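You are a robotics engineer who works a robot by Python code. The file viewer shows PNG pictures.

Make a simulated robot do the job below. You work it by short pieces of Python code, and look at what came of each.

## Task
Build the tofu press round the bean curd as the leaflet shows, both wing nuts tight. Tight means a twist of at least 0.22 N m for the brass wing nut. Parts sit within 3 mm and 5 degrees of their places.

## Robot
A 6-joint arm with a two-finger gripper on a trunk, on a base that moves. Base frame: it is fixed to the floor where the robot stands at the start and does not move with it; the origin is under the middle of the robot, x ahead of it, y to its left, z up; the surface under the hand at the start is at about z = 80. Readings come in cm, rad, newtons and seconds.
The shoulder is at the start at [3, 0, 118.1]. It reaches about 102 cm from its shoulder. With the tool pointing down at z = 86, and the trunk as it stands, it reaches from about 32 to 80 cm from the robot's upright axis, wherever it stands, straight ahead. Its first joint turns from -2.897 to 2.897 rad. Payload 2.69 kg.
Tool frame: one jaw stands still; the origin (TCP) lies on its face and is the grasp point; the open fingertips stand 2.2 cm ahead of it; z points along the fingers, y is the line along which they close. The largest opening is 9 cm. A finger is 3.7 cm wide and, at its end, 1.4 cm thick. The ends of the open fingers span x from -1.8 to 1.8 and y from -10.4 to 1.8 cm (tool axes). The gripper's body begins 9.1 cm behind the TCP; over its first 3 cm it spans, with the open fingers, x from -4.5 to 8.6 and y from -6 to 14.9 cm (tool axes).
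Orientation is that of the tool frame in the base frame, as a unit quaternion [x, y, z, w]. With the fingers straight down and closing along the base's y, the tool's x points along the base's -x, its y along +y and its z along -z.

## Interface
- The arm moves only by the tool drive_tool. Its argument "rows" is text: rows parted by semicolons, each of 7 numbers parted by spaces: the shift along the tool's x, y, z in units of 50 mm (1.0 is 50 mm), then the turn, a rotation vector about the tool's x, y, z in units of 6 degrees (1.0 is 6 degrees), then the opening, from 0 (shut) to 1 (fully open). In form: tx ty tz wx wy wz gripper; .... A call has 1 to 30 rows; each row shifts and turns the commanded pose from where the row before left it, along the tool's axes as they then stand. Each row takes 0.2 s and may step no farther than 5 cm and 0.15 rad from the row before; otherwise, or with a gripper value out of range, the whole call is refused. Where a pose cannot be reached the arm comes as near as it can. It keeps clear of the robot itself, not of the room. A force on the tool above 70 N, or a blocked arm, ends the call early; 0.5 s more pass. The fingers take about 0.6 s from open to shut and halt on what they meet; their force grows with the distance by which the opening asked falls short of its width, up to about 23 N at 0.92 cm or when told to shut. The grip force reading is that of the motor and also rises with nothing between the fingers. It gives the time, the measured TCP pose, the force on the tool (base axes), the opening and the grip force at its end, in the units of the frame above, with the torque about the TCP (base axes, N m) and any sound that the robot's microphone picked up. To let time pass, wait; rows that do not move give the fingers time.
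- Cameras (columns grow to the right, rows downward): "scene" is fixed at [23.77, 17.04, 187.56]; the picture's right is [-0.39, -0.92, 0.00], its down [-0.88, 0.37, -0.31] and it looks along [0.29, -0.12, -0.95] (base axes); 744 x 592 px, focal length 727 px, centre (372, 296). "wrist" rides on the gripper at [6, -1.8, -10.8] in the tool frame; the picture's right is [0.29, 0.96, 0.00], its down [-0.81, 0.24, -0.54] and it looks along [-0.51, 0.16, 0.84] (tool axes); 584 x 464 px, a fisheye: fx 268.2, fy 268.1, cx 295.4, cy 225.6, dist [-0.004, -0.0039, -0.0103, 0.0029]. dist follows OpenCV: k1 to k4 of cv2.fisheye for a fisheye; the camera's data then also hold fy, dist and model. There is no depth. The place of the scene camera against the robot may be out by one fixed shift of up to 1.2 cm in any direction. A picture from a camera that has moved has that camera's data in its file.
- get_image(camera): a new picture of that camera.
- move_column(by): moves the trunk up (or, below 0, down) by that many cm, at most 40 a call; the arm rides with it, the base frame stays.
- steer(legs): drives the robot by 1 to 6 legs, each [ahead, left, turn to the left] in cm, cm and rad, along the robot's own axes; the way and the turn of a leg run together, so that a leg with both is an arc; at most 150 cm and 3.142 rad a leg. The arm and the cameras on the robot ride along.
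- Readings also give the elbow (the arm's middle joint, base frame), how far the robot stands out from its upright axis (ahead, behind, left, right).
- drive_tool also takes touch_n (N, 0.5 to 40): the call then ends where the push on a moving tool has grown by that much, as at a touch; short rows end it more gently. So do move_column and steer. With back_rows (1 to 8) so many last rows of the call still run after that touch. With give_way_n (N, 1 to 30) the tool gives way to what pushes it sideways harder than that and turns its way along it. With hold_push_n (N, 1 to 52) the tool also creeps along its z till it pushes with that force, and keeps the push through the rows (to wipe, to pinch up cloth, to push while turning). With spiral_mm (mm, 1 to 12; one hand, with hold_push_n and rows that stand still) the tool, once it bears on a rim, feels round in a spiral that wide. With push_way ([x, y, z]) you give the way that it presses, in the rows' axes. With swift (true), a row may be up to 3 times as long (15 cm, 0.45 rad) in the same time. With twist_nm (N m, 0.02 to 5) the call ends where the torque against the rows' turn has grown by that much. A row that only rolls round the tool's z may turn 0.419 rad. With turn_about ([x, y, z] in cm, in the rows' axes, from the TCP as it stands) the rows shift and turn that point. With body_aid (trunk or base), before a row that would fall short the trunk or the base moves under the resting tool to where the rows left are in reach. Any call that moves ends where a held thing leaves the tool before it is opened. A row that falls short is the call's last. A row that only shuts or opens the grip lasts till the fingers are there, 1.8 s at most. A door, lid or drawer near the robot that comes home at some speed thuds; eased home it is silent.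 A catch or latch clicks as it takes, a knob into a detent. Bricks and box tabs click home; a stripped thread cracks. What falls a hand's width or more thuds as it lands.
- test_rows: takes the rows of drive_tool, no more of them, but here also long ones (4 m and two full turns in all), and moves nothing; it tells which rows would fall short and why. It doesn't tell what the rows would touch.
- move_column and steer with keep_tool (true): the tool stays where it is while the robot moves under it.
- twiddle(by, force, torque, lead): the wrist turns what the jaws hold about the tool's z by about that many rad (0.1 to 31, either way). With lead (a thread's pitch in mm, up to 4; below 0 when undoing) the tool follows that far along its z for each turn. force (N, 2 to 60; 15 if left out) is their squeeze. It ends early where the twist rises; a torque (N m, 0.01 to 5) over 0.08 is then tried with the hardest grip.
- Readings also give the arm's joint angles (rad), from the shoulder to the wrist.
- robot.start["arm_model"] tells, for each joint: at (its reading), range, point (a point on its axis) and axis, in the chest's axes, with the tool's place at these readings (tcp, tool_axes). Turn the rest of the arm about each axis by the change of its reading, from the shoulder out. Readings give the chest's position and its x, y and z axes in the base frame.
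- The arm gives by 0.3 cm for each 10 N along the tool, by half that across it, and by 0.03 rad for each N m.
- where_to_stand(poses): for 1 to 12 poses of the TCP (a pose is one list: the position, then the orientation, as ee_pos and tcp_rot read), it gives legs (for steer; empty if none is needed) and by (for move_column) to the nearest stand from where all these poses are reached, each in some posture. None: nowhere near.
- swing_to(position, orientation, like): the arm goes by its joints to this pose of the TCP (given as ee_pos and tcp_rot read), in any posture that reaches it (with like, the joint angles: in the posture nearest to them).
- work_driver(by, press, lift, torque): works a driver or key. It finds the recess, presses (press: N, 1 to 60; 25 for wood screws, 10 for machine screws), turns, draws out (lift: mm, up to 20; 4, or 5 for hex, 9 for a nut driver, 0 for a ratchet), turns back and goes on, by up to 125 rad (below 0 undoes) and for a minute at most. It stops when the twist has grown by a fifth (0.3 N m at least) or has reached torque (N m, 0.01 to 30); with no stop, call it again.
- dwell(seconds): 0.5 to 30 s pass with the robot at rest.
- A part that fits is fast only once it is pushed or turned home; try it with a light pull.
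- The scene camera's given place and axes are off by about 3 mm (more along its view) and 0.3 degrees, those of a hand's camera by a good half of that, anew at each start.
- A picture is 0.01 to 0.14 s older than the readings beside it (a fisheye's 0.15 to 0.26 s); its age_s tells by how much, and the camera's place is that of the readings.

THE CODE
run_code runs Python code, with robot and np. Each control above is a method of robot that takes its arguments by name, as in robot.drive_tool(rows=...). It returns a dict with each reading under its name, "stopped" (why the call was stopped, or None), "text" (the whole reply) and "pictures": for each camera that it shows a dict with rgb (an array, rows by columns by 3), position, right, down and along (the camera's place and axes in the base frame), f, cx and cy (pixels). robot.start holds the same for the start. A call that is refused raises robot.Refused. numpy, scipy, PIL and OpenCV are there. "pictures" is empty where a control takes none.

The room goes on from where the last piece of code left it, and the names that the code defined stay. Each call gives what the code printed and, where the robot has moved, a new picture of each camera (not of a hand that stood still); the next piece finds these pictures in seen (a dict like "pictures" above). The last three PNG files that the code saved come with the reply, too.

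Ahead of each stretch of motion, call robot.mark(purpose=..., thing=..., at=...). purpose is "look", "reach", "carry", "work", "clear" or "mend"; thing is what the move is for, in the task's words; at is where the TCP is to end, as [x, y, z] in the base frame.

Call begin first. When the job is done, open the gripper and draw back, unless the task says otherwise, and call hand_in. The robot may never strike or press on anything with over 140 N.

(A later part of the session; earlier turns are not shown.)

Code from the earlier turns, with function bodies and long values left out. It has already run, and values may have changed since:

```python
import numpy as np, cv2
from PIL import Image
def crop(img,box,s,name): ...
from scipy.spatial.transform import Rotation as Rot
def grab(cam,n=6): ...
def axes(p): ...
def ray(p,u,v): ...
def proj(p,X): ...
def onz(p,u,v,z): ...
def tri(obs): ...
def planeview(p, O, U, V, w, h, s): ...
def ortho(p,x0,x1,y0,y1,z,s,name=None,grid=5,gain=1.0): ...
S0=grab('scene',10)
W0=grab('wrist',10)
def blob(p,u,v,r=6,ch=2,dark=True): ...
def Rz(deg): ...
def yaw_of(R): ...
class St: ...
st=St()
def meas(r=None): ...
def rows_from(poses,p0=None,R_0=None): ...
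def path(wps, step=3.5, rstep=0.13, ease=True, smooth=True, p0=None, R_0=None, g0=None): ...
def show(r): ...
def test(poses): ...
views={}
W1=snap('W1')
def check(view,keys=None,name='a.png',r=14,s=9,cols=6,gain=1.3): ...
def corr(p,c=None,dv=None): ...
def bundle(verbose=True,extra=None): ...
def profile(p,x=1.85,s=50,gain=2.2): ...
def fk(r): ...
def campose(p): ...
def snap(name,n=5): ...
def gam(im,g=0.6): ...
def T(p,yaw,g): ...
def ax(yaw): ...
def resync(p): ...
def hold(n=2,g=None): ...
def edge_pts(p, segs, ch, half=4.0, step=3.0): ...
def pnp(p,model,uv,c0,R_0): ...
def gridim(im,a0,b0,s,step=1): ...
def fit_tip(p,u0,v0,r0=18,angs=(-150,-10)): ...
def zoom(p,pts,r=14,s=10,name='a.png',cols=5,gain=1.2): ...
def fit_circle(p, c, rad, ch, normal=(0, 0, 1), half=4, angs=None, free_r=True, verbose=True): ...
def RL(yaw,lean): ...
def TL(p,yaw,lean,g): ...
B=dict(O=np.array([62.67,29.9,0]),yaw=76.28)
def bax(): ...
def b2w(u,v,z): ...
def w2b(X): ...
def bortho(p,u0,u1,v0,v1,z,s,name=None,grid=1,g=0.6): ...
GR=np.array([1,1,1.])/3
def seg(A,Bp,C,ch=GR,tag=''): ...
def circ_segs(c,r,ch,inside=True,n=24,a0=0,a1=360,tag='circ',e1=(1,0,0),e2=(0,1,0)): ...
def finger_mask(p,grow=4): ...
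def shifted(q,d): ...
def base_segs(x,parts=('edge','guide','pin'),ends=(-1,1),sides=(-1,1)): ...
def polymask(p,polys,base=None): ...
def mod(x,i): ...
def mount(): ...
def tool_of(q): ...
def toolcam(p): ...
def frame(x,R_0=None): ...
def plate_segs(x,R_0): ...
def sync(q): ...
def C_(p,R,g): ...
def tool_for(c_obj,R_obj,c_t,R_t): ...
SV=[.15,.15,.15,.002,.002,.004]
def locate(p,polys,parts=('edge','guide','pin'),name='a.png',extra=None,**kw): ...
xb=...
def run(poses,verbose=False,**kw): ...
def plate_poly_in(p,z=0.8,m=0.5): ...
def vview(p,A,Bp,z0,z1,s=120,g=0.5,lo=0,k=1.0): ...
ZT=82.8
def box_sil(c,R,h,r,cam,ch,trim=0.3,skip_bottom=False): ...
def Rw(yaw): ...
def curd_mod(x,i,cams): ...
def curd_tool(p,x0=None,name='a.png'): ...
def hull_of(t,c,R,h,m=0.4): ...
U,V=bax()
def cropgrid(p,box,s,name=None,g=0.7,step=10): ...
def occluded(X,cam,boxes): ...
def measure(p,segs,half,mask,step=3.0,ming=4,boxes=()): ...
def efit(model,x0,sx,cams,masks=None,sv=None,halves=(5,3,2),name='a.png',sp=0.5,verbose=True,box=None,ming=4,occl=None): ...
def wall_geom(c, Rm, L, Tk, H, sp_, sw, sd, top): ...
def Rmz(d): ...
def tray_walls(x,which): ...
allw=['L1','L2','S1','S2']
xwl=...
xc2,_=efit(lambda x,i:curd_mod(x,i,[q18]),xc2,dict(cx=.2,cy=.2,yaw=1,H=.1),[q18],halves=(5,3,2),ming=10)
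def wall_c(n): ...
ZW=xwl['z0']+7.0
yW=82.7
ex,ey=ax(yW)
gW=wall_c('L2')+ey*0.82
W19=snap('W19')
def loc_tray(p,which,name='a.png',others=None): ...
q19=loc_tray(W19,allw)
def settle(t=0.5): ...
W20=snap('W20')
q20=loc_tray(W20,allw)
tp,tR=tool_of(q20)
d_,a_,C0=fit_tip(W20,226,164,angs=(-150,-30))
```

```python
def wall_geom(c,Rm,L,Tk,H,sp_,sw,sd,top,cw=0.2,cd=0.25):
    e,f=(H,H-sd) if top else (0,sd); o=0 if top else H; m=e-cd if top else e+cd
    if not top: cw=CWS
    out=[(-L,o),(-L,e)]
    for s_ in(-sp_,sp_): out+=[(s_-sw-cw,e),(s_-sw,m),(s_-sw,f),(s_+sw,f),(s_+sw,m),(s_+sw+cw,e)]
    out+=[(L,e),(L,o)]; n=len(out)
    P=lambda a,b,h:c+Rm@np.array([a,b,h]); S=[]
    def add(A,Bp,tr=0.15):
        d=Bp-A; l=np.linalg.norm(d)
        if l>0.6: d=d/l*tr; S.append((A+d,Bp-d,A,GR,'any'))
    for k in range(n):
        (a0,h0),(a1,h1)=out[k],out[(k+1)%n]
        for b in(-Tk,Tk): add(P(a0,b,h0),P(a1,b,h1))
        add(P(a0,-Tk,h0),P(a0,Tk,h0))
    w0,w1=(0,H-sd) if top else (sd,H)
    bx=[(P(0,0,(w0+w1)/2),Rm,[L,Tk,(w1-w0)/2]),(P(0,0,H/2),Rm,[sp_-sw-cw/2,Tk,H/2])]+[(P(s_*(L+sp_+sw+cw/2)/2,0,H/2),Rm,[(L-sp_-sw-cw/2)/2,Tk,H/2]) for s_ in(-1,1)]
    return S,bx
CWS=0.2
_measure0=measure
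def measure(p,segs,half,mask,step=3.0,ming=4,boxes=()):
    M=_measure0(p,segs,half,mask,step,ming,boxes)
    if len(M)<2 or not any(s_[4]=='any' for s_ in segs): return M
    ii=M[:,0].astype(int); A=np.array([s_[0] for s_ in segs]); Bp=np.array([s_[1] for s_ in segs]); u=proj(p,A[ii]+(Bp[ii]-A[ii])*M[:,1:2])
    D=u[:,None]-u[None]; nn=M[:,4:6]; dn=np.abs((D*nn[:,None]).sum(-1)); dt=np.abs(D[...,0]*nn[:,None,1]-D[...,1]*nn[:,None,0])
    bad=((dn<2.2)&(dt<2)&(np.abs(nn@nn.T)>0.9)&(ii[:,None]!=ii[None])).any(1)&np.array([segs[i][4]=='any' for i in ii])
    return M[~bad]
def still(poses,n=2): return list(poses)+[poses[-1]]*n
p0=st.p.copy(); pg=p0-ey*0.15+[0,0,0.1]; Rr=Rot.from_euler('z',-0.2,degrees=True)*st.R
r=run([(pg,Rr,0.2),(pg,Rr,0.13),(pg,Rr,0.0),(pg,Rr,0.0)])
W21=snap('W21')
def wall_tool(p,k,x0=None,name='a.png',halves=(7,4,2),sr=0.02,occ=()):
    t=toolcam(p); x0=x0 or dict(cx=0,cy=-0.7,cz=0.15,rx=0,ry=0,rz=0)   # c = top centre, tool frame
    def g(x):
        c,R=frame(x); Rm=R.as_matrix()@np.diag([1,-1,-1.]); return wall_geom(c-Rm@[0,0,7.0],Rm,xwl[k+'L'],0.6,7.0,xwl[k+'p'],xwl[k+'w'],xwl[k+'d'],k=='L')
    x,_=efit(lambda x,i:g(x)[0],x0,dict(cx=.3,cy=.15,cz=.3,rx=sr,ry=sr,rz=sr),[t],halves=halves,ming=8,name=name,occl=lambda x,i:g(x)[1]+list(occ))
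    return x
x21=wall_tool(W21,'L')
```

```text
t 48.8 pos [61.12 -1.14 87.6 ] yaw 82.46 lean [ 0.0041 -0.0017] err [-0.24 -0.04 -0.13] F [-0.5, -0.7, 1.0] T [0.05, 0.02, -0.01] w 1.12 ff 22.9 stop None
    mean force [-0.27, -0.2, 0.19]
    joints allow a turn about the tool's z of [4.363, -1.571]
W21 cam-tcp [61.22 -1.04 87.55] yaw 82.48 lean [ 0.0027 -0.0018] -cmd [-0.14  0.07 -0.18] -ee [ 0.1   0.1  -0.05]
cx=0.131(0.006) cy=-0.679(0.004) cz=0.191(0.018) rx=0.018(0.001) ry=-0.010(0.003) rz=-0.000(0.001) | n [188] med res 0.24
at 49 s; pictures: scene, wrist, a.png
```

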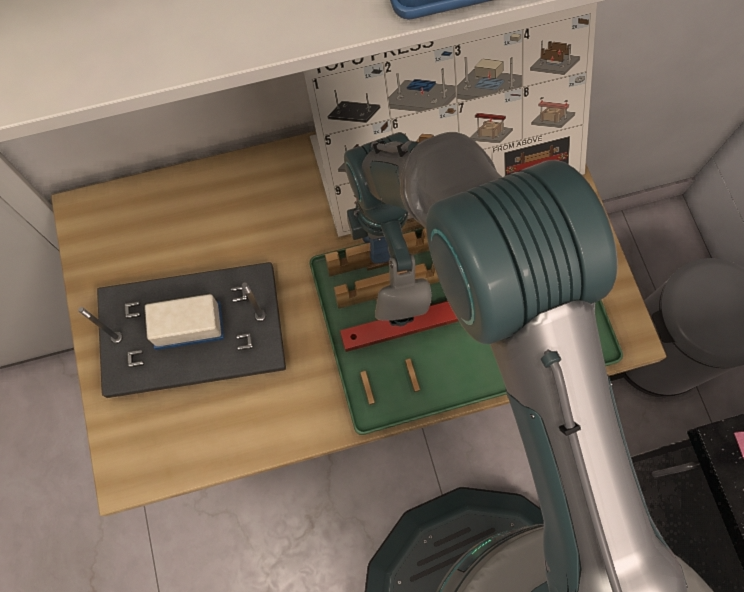

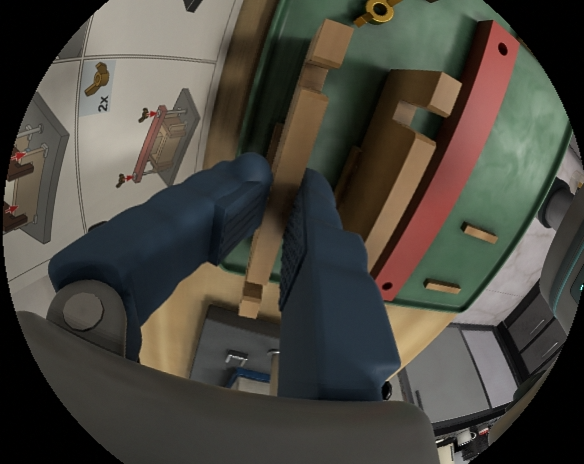

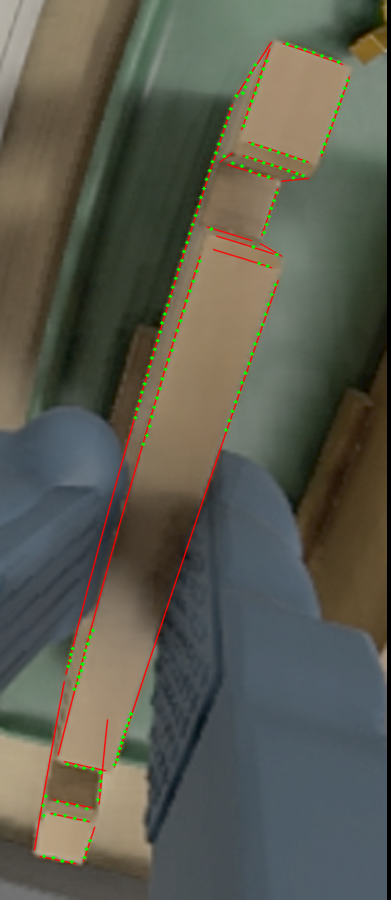

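```python
cw_,Rw_=frame(x21)
st.d=np.array([-0.1,0.1,-0.15]); st.dR=Rot.identity()
def wall_target(cw_,Rw_,u,v,h,yaw):   # bottom centre at (u,v), h above the base top
    return tool_for(cw_+Rw_.apply([0,0,7.0]),Rw_,b2w(u,v,ZT+h),Rz(yaw))
p1,R1=wall_target(cw_,Rw_,0,-3.8,1.6,B['yaw']); print(p1)
robot.mark(purpose='carry',thing='long wall (first)',at=[float(p1[0]),float(p1[1]),float(p1[2]-1.6)])
p0=st.p.copy()
r=run(still(path([(p0+[0,0,2.5],st.R,0),(p0+[-0.2,0.3,8.2],st.R,0),C_([54.5,4,96],Rz(81),0),C_([52.5,18,95.3],Rz(78.5),0),C_([55.2,30,92.8],R1,0),C_(p1+[-0.5,0.1,0.5],R1,0),C_(p1,R1,0)],step=3.0)))
W22=snap('W22')
x22=wall_tool(W22,'L',x21,name='b.png',halves=(4,2,2)); cw_,Rw_=frame(x22)
def curd_box(): return (np.array([xc2['cx'],xc2['cy'],ZT+(0.8+4.6)/2]),Rmz(B['yaw']),[5.15,2.95,2.7])
def loc_base(p,held=(),walls=(),name='a.png',halves=(6,3,2),usecurd=True):
    # held: list of (c,R,h) boxes in the tool frame
    t=toolcam(p); m=polymask(p,[hull_of(t,c,R,h,0.15) for c,R,h in held]); q=corr(p)
    Sw=[];Bx=[curd_box()]
    for w_ in walls:
        s_,b_=placed(w_); Sw+=s_; Bx+=b_
    for e in(-1,1): Bx.append((b2w(e*10.8,0,ZT+7),np.eye(3),[.6,.6,7]))
    Sb=base_segs(xb,('edge','guide'))
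    _,cs=efit(lambda x,i:Sb+Sw,xb,{},[q],[m],sv=[SV],halves=halves,name=name,occl=lambda x,i:Bx,ming=6)
    tp,tR=tool_of(cs[0]); print('tool',tp.round(2),'in base',w2b(tp).round(2),'yaw %.2f'%yaw_of(tR),'-cmd',(tp-st.p).round(2)); return cs[0]
def held_wall(k): return [(cw_+Rw_.apply([0,0,3.5]),Rw_,[xwl[k+'L'],0.6,3.5])]
def wall_report(q,k):
    tp,tR=tool_of(q); L=xwl[k+'L']
    for h in(7,0): print('bottom' if h else 'top',[(w2b(tp+tR.apply(cw_+Rw_.apply([a,0,h])))-[0,0,ZT]).round(2) for a in(-L,L)])
q22=loc_base(W22,held_wall('L')); wall_report(q22,'L')
```

```text
[58.34977001 31.0651233  91.6014502 ]
t 53.4 pos [58.52 30.83 91.82] yaw 76.35 lean [-0.0135 -0.0055] err [ 0.07 -0.14  0.07] F [0.3, -0.9, -0.9] T [0.01, -0.04, -0.01] w 1.12 ff 22.1 stop None
    mean force [0.26, 0.19, -1.16]
    joints allow a turn about the tool's z of [3.84, -2.094]
W22 cam-tcp [58.39 31.   91.79] yaw 76.19 lean [-0.015 -0.006] -cmd [-0.06  0.04  0.04] -ee [-0.13  0.17 -0.03]
cx=0.131(0.005) cy=-0.677(0.004) cz=0.189(0.016) rx=0.021(0.001) ry=-0.011(0.002) rz=0.001(0.001) | n [203] med res 0.19
 | n [170] med res 0.06
  view 0 dp [-0.031  0.162 -0.172] dr [ 0.0005 -0.0012  0.0017] sd [0.034 0.029 0.011]
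tool [58.36 31.17 91.62] in base [ 0.24 -4.49 91.62] yaw 76.28 -cmd [-0.09  0.2  -0.13]
bottom [array([ 8.63, -3.76,  1.65]), array([-8.38, -3.73,  1.6 ])]
top [array([ 8.61, -3.83,  8.65]), array([-8.4 , -3.79,  8.6 ])]
at 53 s; pictures: scene, wrist, b.png, a.png
```

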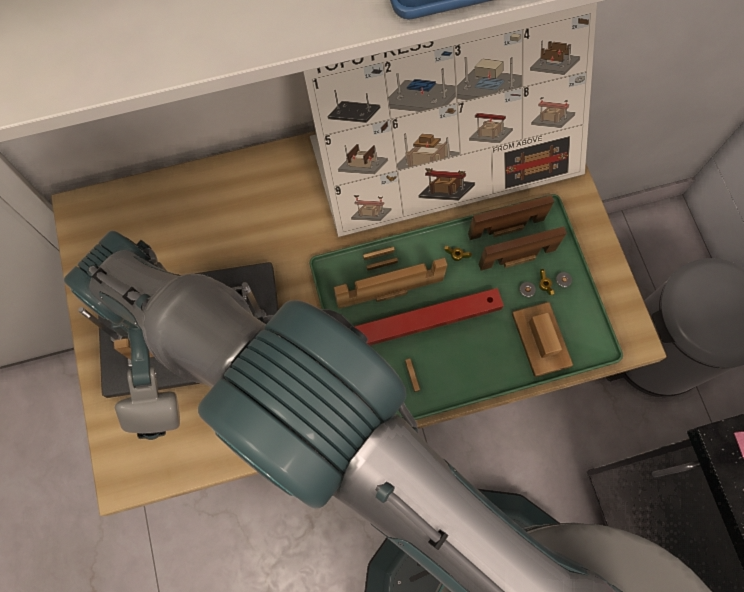

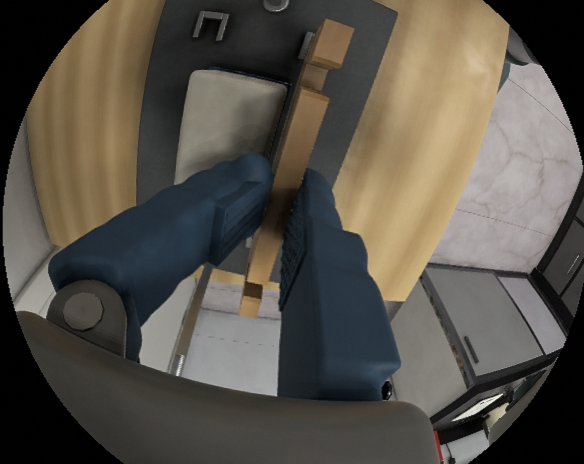

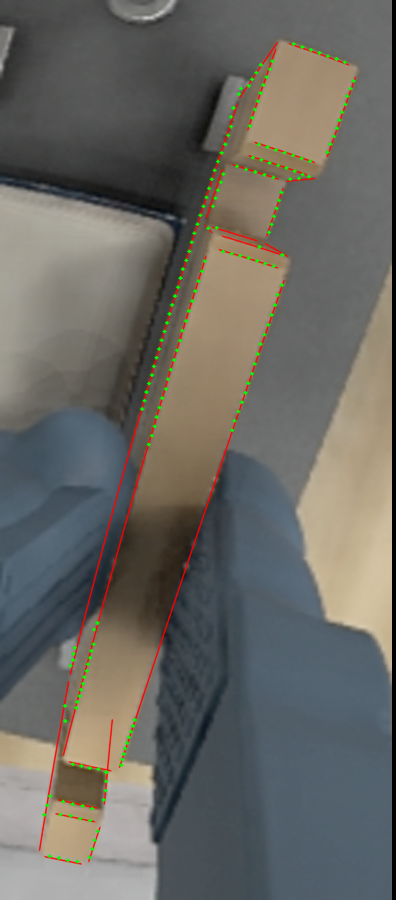

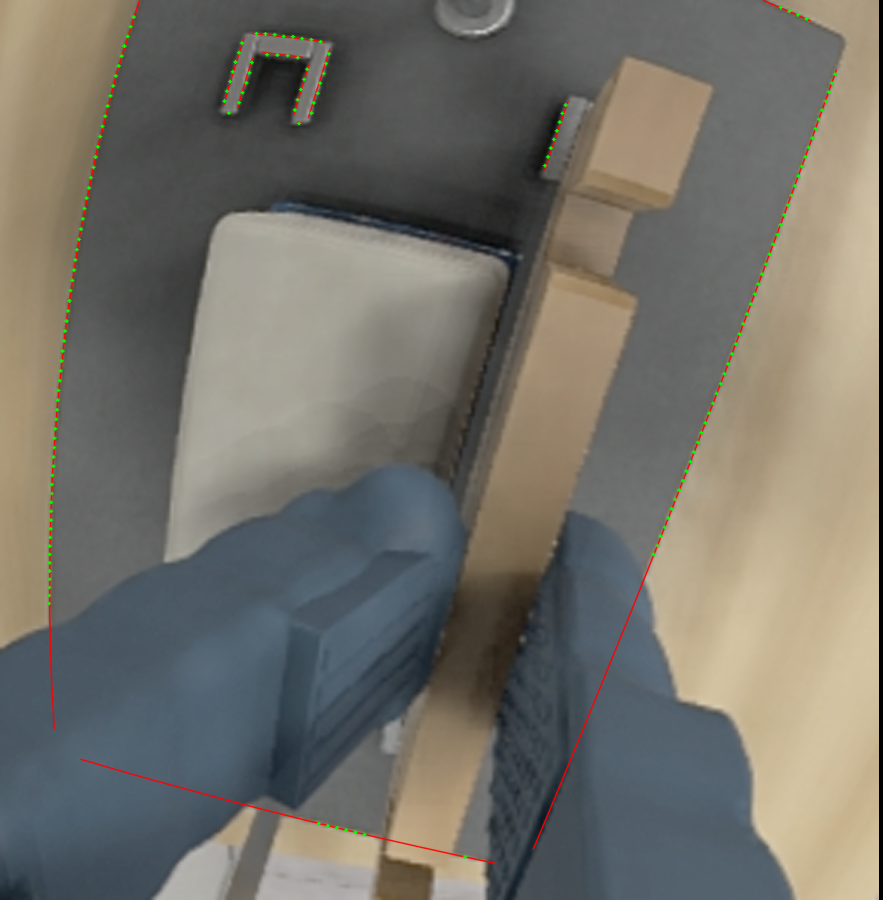

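```python
def sync(q,rot=True):
    tp,tR=tool_of(q); st.d=tp-st.p
    if rot: st.dR=tR*st.R.inv()
    return tp,tR
sync(q22)
p1,R1=wall_target(cw_,Rw_,0,-3.8,0.85,B['yaw'])
r=run(still([C_(p1+[0,0,0.35],R1,0),C_(p1,R1,0)]),touch_n=4)
W23=snap('W23'); q23=loc_base(W23,held_wall('L')); wall_report(q23,'L')
```

```text
t 54.4 pos [58.45 30.54 91.02] yaw 75.61 lean [-0.0232 -0.0028] err [ 0.01 -0.32  0.04] F [0.3, -1.3, -0.8] T [0.01, 0.04, 0.04] w 1.12 ff 22.6 stop None
    mean force [-0.15, 0.49, -0.97]
    joints allow a turn about the tool's z of [3.84, -2.094]
W23 cam-tcp [58.45 30.89 91.03] yaw 75.73 lean [-0.024  -0.0018] -cmd [0.02 0.03 0.04] -ee [0.   0.35 0.01]
 | n [179] med res 0.05
  view 0 dp [-0.085 -0.079 -0.065] dr [-0.0004 -0.0009  0.0003] sd [0.032 0.026 0.01 ]
tool [58.38 30.81 90.96] in base [-0.11 -4.39 90.96] yaw 75.75 -cmd [-0.06 -0.05 -0.02]
bottom [array([ 8.28, -3.65,  0.99]), array([-8.73, -3.78,  0.93])]
top [array([ 8.26, -3.65,  7.99]), array([-8.76, -3.78,  7.93])]
at 54 s; pictures: scene, wrist, a.png
```

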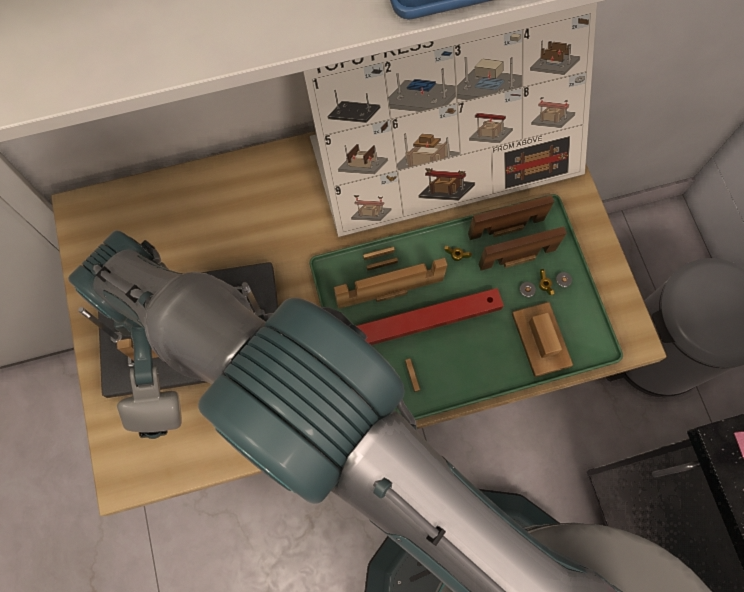

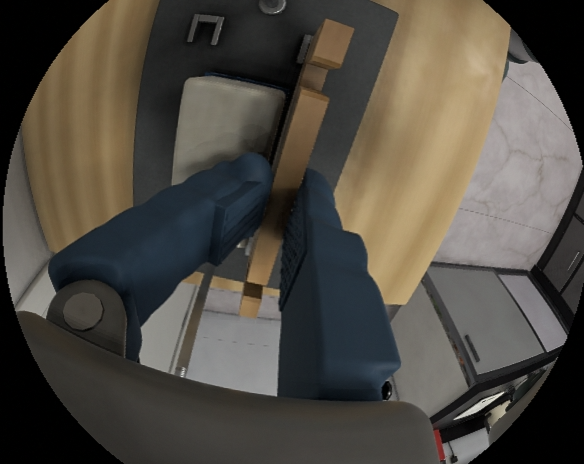

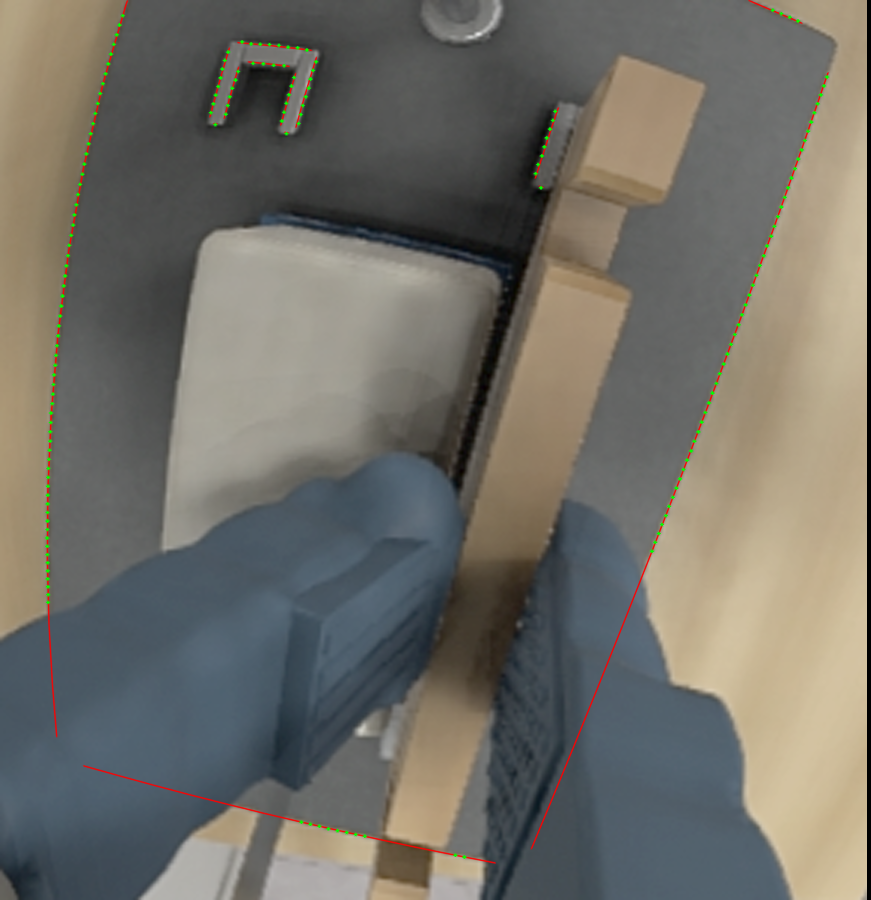

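```python
log=[]
def nudge(du,dv,dz,dyaw=0,g=None,n=1,**kw):
    p0=st.p.copy(); R_0=st.R; g=st.g if g is None else g
    ps=[(p0+du*U+dv*V+[0,0,dz*k/n],Rot.from_euler('z',dyaw,degrees=True)*R_0,g) for k in range(1,n+1)]
    r=run(still(ps),**kw); print('joints',r['joint angles']); return r
print(st.last['joint angles'])
r=nudge(0.11,-0.05,-0.2,0.22,touch_n=3)
W24=snap('W24'); q24=loc_base(W24,held_wall('L'),name=None); wall_report(q24,'L')
```

```text
[-0.503, 0.92, 0.0, 1.461, 0.012, 0.78, -0.829]
t 55.2 pos [58.38 30.81 90.79] yaw 76.35 lean [-0.0231 -0.0029] err [-0.04 -0.17  0.01] F [-0.1, -0.2, -1.1] T [-0.01, -0.01, 0.01] w 1.12 ff 22.4 stop None
    mean force [0.35, 0.43, -0.82]
    joints allow a turn about the tool's z of [3.84, -2.094]
joints [-0.504, 0.925, 0.0, 1.454, 0.012, 0.78, -0.834]
W24 cam-tcp [58.47 30.94 90.96] yaw 76.10 lean [-0.025  -0.0028] -cmd [ 0.06 -0.04  0.18] -ee [0.09 0.13 0.17]
 | n [177] med res 0.07
  view 0 dp [-0.076  0.037 -0.221] dr [-0.0006 -0.0008  0.0027] sd [0.031 0.027 0.01 ]
tool [58.39 30.97 90.74] in base [ 5.000e-02 -4.410e+00  9.074e+01] yaw 76.25 -cmd [-0.03 -0.01 -0.05]
bottom [array([ 8.44, -3.76,  0.75]), array([-8.58, -3.74,  0.72])]
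top [array([ 8.42, -3.75,  7.75]), array([-8.59, -3.73,  7.72])]
at 55 s; pictures: scene, wrist
```

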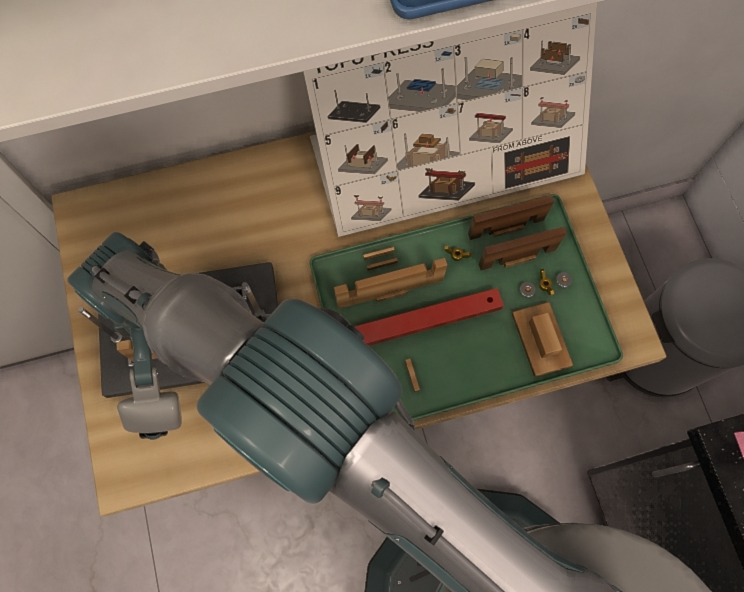

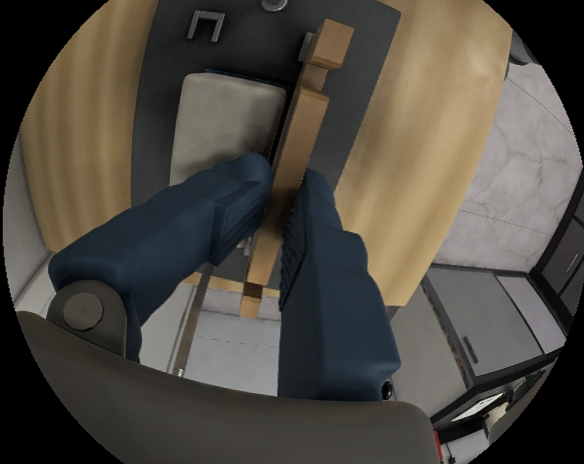

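```python
r=nudge(0.04,-0.035,-1.1,0,n=7,touch_n=4)
W25=snap('W25')
x25=wall_tool(W25,'L',x22,name=None,halves=(3,2)); cw_,Rw_=frame(x25)
q25=loc_base(W25,held_wall('L')); wall_report(q25,'L')
```

```text
t 56.6 pos [58.25 30.91 90.58] yaw 76.10 lean [-0.0244 -0.0013] err [-0.14 -0.12  0.  ] F [0.7, -0.7, -2.3] T [-0.02, -0.05, -0.05] w 1.12 ff 22.4 stop stopped in row 5: the force on the tool changed by as much as was asked; the commanded pose now lies on the row's line, as far along as the tool got
    joints allow a turn about the tool's z of [3.84, -2.094]
    stopped in row 5 the force on the tool changed by as much as was asked; the commanded pose now lies on the row's line, as far along as the tool got
joints [-0.508, 0.93, 0.0, 1.456, 0.012, 0.773, -0.829]
W25 cam-tcp [58.37 31.09 90.49] yaw 76.09 lean [-0.024  -0.0041] -cmd [-0.02  0.07 -0.09] -ee [ 0.12  0.18 -0.09]
cx=0.130(0.005) cy=-0.679(0.003) cz=0.172(0.014) rx=0.020(0.001) ry=-0.009(0.002) rz=0.002(0.001) | n [206] med res 0.16
 | n [180] med res 0.06
  view 0 dp [-0.061  0.012 -0.081] dr [-0.001  -0.0009  0.0017] sd [0.03  0.025 0.01 ]
tool [58.31 31.09 90.4 ] in base [ 0.15 -4.52 90.4 ] yaw 76.18 -cmd [-0.08  0.07 -0.18]
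bottom [array([ 8.52, -3.85,  0.4 ]), array([-8.5 , -3.85,  0.43])]
top [array([ 8.53, -3.84,  7.4 ]), array([-8.49, -3.85,  7.43])]
at 57 s; pictures: scene, wrist, a.png
```

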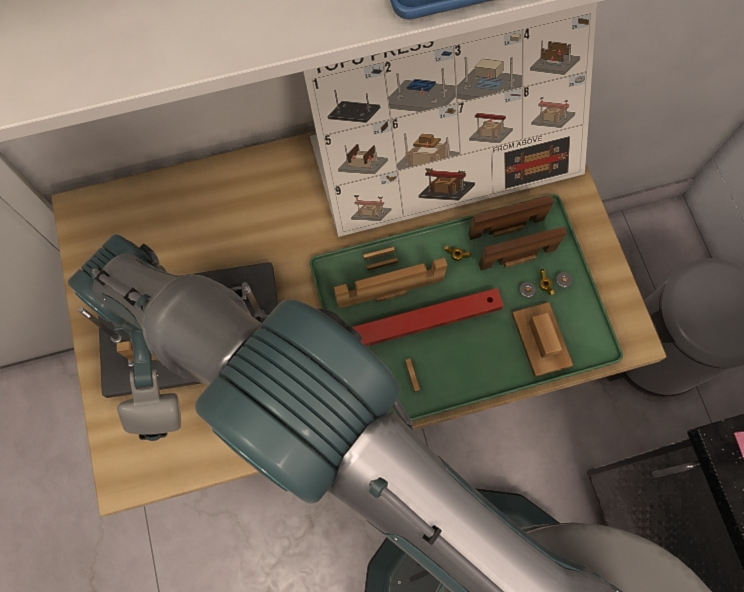

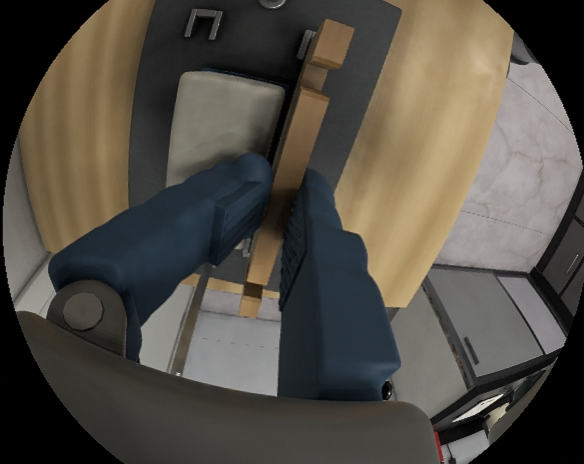

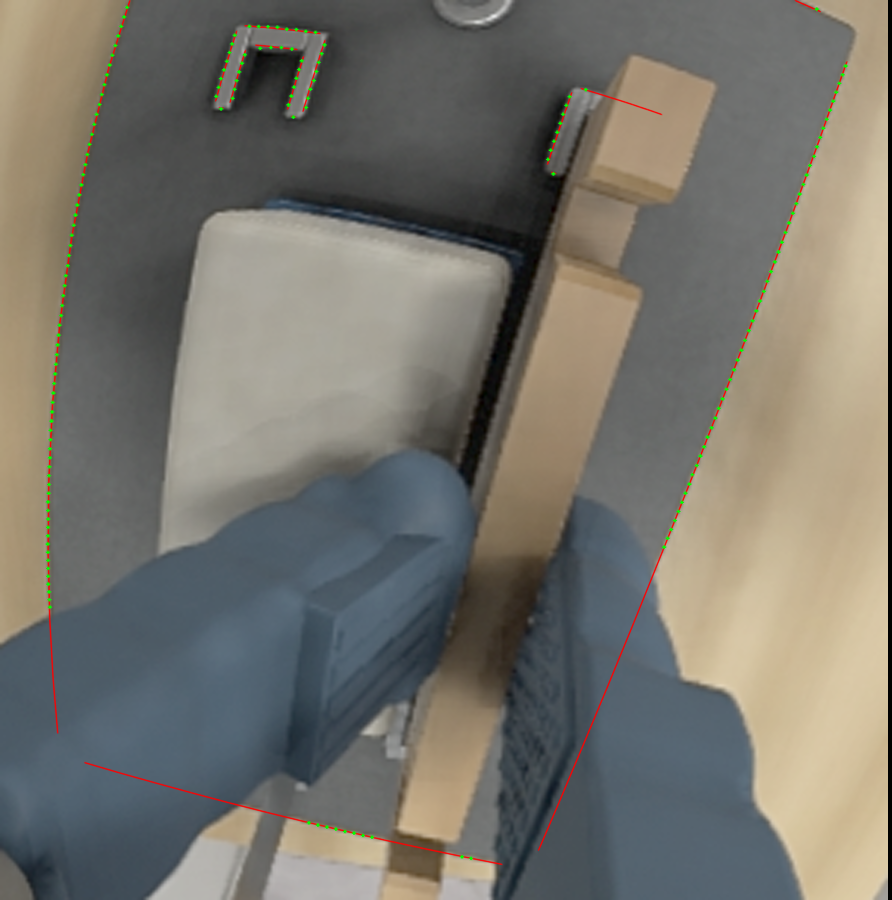

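```python
r=nudge(0.0,0.04,-0.8,0,n=7,touch_n=4)
W26=snap('W26')
x26=wall_tool(W26,'L',x25,name=None,halves=(3,2)); cw_,Rw_=frame(x26)
q26=loc_base(W26,held_wall('L')); wall_report(q26,'L')
```

```text
t 58.7 pos [58.3  30.84 89.96] yaw 76.10 lean [-0.024   0.0015] err [-0.13 -0.18  0.18] F [0.3, -0.1, -0.3] T [0.1, 0.02, 0.02] w 1.12 ff 22.8 stop stopped in row 8: the force on the tool changed by as much as was asked; the commanded pose now lies on the row's line, as far along as the tool got
    joints allow a turn about the tool's z of [3.84, -2.094]
    stopped in row 8 the force on the tool changed by as much as was asked; the commanded pose now lies on the row's line, as far along as the tool got
joints [-0.503, 0.941, 0.0, 1.454, 0.021, 0.763, -0.841]
W26 cam-tcp [58.48 30.9  89.92] yaw 76.09 lean [-0.0253  0.0012] -cmd [ 0.05 -0.12  0.14] -ee [ 0.18  0.06 -0.04]
cx=0.130(0.005) cy=-0.679(0.003) cz=0.177(0.015) rx=0.018(0.001) ry=-0.010(0.002) rz=0.002(0.001) | n [200] med res 0.16
 | n [181] med res 0.06
  view 0 dp [-0.173  0.107 -0.115] dr [-0.0001 -0.0012  0.0008] sd [0.029 0.023 0.009]
tool [58.32 31.01 89.8 ] in base [ 7.00e-02 -4.49e+00  8.98e+01] yaw 76.14 -cmd [-0.11 -0.01  0.02]
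bottom [array([ 8.48, -3.85, -0.14]), array([-8.53, -3.87, -0.23])]
top [array([ 8.45, -3.8 ,  6.85]), array([-8.57, -3.83,  6.77])]
at 59 s; pictures: scene, wrist, a.png
```

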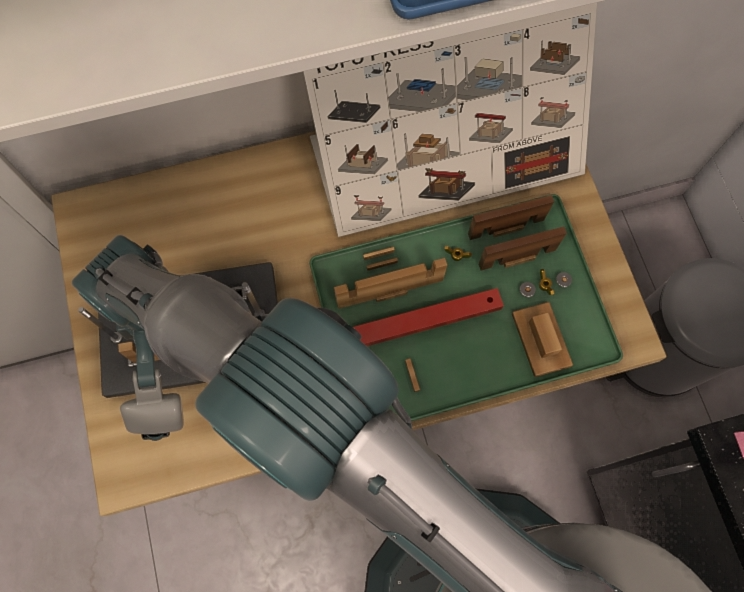

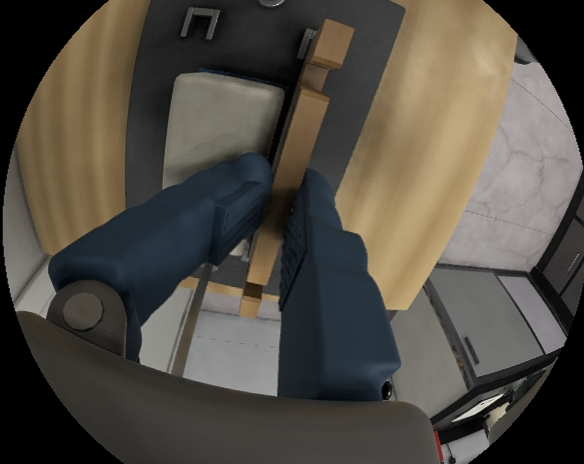

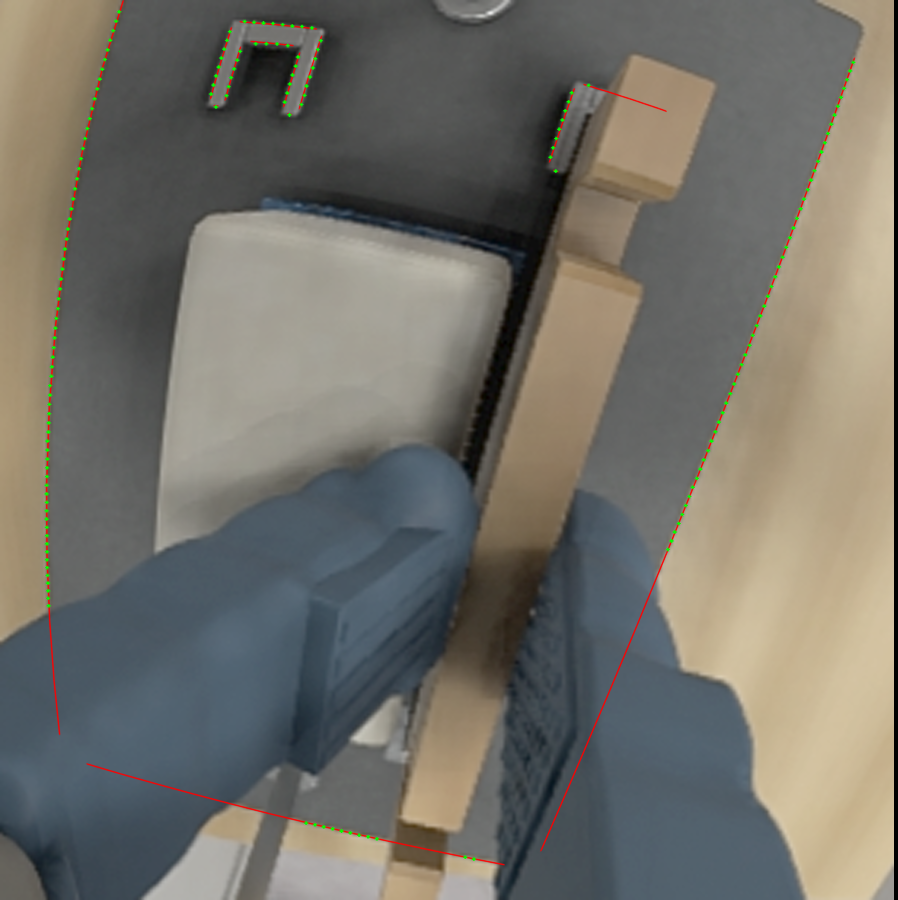

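```python
Z0=82.65
def scene_in_tool(tp,tR):
    t=dict(corr(S0)); Ri=tR.inv(); A=axes(t); t['position']=Ri.apply(t['position']-tp); t['right'],t['down'],t['along']=Ri.apply(A); return t
def sv_(n): return scene_in_tool(views[n]['tp'],views[n]['tR'])
print('lens end',tri([(sv_('W7'),157,486),(sv_('W2'),432,490),(sv_('W0'),478,216),(sv_('W12'),526,463),(sv_('W20'),402,324)]))
print('grey mid',tri([(sv_('W7'),154,458),(sv_('W2'),437,462),(sv_('W0'),512,196),(sv_('W12'),530,440),(sv_('W20'),404,300)]))
Sc=corr(S0)
a=tri([(Sc,337.5,236.5),(corr(W1),176,248)]); b=tri([(Sc,491,193),(corr(W0),248.5,205)]); c=tri([(Sc,525,28.5),(corr(W0),175,323)]); d=tri([(Sc,338.5,191),(corr(W1),139,274.5)])
print(a,b,c,d,sep='\n')
test([(st.p+[0,0,4],st.R,0.3),([52,29,94],Rz(60),0.3),([50,16,94],Rz(0),0.3),([57.5,-0.7,91],Rz(-97.3),0.3),([57.5,-0.7,87.4],Rz(-97.3),0.3),([58,0,92],Rz(-97.3),0.3),([67,12,93],Rz(-103),0.3),([67,28.8,90],Rz(-103.9),0.3)])
```

```text
lens end (array([-1.56948672, 14.54083146, -8.52157148]), [array([ 0.6, -1.6]), array([ 1.2, -1.3]), array([ 1.7, -1.9]), array([-0.8,  1.7]), array([0.4, 2.3])])
grey mid (array([ -0.75279284,  12.15767309, -12.13633383]), [array([ 0.9, -1.5]), array([-2.2,  1.7]), array([ 0.3, -0.1]), array([1.4, 0.3]), array([ 0.3, -0.1])])
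(array([68.40958241,  3.31097165, 80.97951142]), [array([ 0.5, -1.9]), array([ 1.8, -0. ])])
(array([ 66.01800857, -22.88199691,  79.56308692]), [array([ 0., -0.]), array([0., 0.])])
(array([ 79.0888392 , -30.60108386, 101.13580943]), [array([-1.8,  1.8]), array([-1.9,  0.6])])
(array([72.09559822,  1.39525031, 88.09388415]), [array([-0., -0.]), array([0., 0.])])
every row is in reach
at 59 s; pictures: scene, wrist
```

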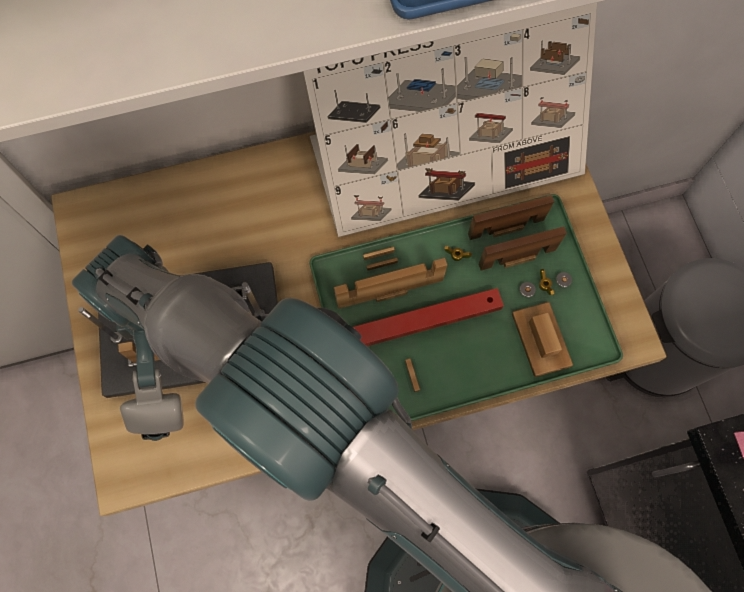

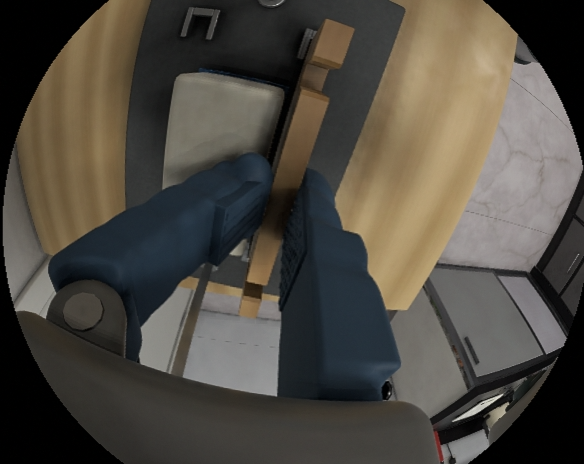

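```python
robot.mark(purpose='clear',thing='long wall (first)',at=[58.0,31.0,93.5])
p0=st.p.copy(); Rr=st.R
r=run([(p0+[0,0,0.05],Rr,0.15),(p0+[0,0,0.15],Rr,0.21),(p0-0.15*V+[0,0,0.25],Rr,0.24)]+still(path([(p0-0.35*V+[0,0,1.2],Rr,0.27),(p0-0.5*V+[0,0,3.8],Rr,0.28)],step=1.6,p0=p0-0.15*V+[0,0,0.25],g0=0.24),1))
W27=snap('W27')
PW=dict(z0=Z0)
def placed(n,x=None):
    x=x or PW; k=n[0]
    c=b2w(x[n+'u'],x[n+'v'],x['z0']+x.get(n+'h',0)); Rm=Rmz(B['yaw']+x[n+'a']+(0 if k=='L' else 90))@Rot.from_euler('x',x.get(n+'t',0),degrees=True).as_matrix()
    return wall_geom(c,Rm,xwl[k+'L'],0.6,7.0,xwl[k+'p'],xwl[k+'w'],xwl[k+'d'],k=='L')
PW.update(Lnu=0,Lnv=-3.8,Lna=0,Lnh=0,Lnt=0)
q27=loc_base(W27,[(np.array([0,-1,7.5]),Rot.identity(),[8.8,1,4])],name=None)
def fit_placed(q,names,free,name='a.png'):
    def g(x):
        S=[];Bx=[curd_box()]
        for n in names: s_,b_=placed(n,x); Bx+=b_; S+=s_ if n in free else []
        return S,Bx
    sx={n+k:s_ for n in free for k,s_ in dict(u=.15,v=.15,a=.5,h=.2,t=.7).items()}
    x,_=efit(lambda x,i:g(x)[0],PW,sx,[q],halves=(4,2,2),ming=8,occl=lambda x,i:g(x)[1],name=name); return x
x=fit_placed(q27,['Ln'],['Ln'])
```

```text
t 60.7 pos [57.93 31.   93.78] yaw 76.19 lean [-0.0256  0.0003] err [-0.01 -0.14  0.2 ] F [0.2, 1.2, 0.2] T [0.04, 0.0, 0.01] w 2.51 ff 0.2 stop None
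    joints allow a turn about the tool's z of [3.84, -2.094]
W27 cam-tcp [57.94 30.97 93.75] yaw 76.20 lean [-0.0283  0.    ] -cmd [-0.01 -0.17  0.17] -ee [ 0.01 -0.03 -0.03]
 | n [164] med res 0.06
  view 0 dp [-0.105  0.184 -0.072] dr [ 0.0003 -0.0011  0.0006] sd [0.037 0.033 0.013]
tool [57.84 31.15 93.68] in base [ 0.1  -4.99 93.68] yaw 76.23 -cmd [-0.1   0.02  0.1 ]
Lnu=-0.063(0.007) Lnv=-3.891(0.024) Lna=0.042(0.050) Lnh=-0.016(0.019) Lnt=0.344(0.206) | n [115] med res 0.15
at 61 s; pictures: scene, wrist, a.png
```

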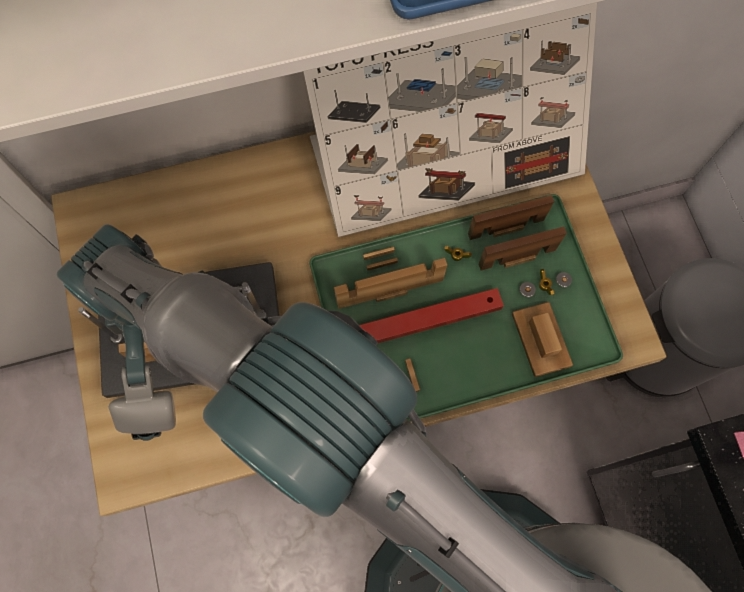

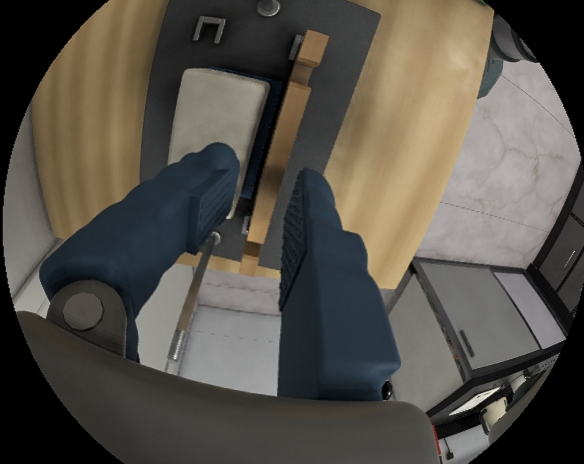

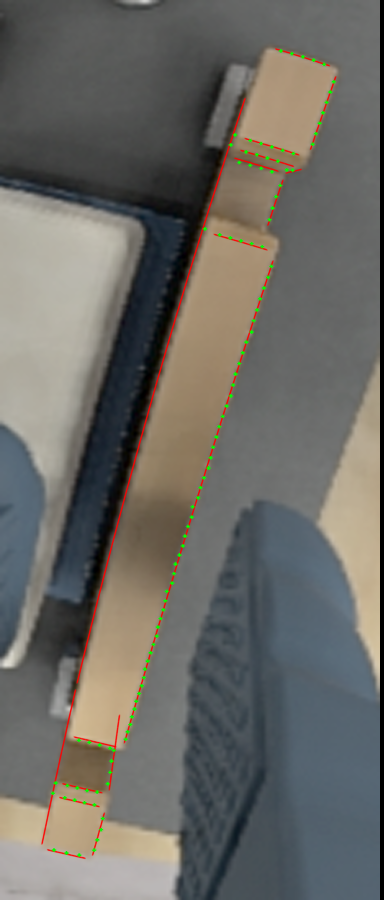

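```python
PW.update({k:x[k] for k in x if k.startswith('Ln')})
xc3=dict(xc2); xc3.update(zip(['cx','cy'],b2w(0,0.8,0)[:2]))
xc3,_=efit(lambda x,i:curd_mod(x,i,[q27]),xc3,dict(cx=.5,cy=.5,yaw=2,H=.1),[q27],halves=(8,4,2),ming=10)
print('curd',w2b([xc3['cx'],xc3['cy'],0]),xc3['yaw']-B['yaw'],'top',xc3['z0']+xc3['H'])
for n,q in(('W25',q25),('W26',q26)):
    x_,_=efit(lambda x,i:curd_mod(x,i,[q]),xc2,dict(cx=.5,cy=.5,yaw=2),[q],halves=(6,4,2),ming=10,name=None); print(n,w2b([x_['cx'],x_['cy'],0]),x_['yaw']-B['yaw'])
Image.fromarray(np.hstack([gam(W26['rgb'][0:330,130:380]),gam(W27['rgb'][0:330,130:380])])).resize((1500,990),Image.LANCZOS).save('b.png')
```

```text
cx=63.332(0.009) cy=29.693(0.008) yaw=75.123(0.163) H=4.606(0.028) | n [72] med res 0.06
curd [-0.00307065  0.69054003  0.        ] -0.996117744637445 top 88.20573439790097
cx=62.615(0.007) cy=29.848(0.006) yaw=76.375(0.140) | n [74] med res 0.16
W25 [-0.02525638 -0.04223759  0.        ] 0.2554256417123213
cx=62.623(0.007) cy=29.857(0.006) yaw=76.413(0.146) | n [72] med res 0.16
W26 [-0.01406684 -0.03664754  0.        ] 0.29385597972819255
at 61 s; pictures: a.png, b.png
```

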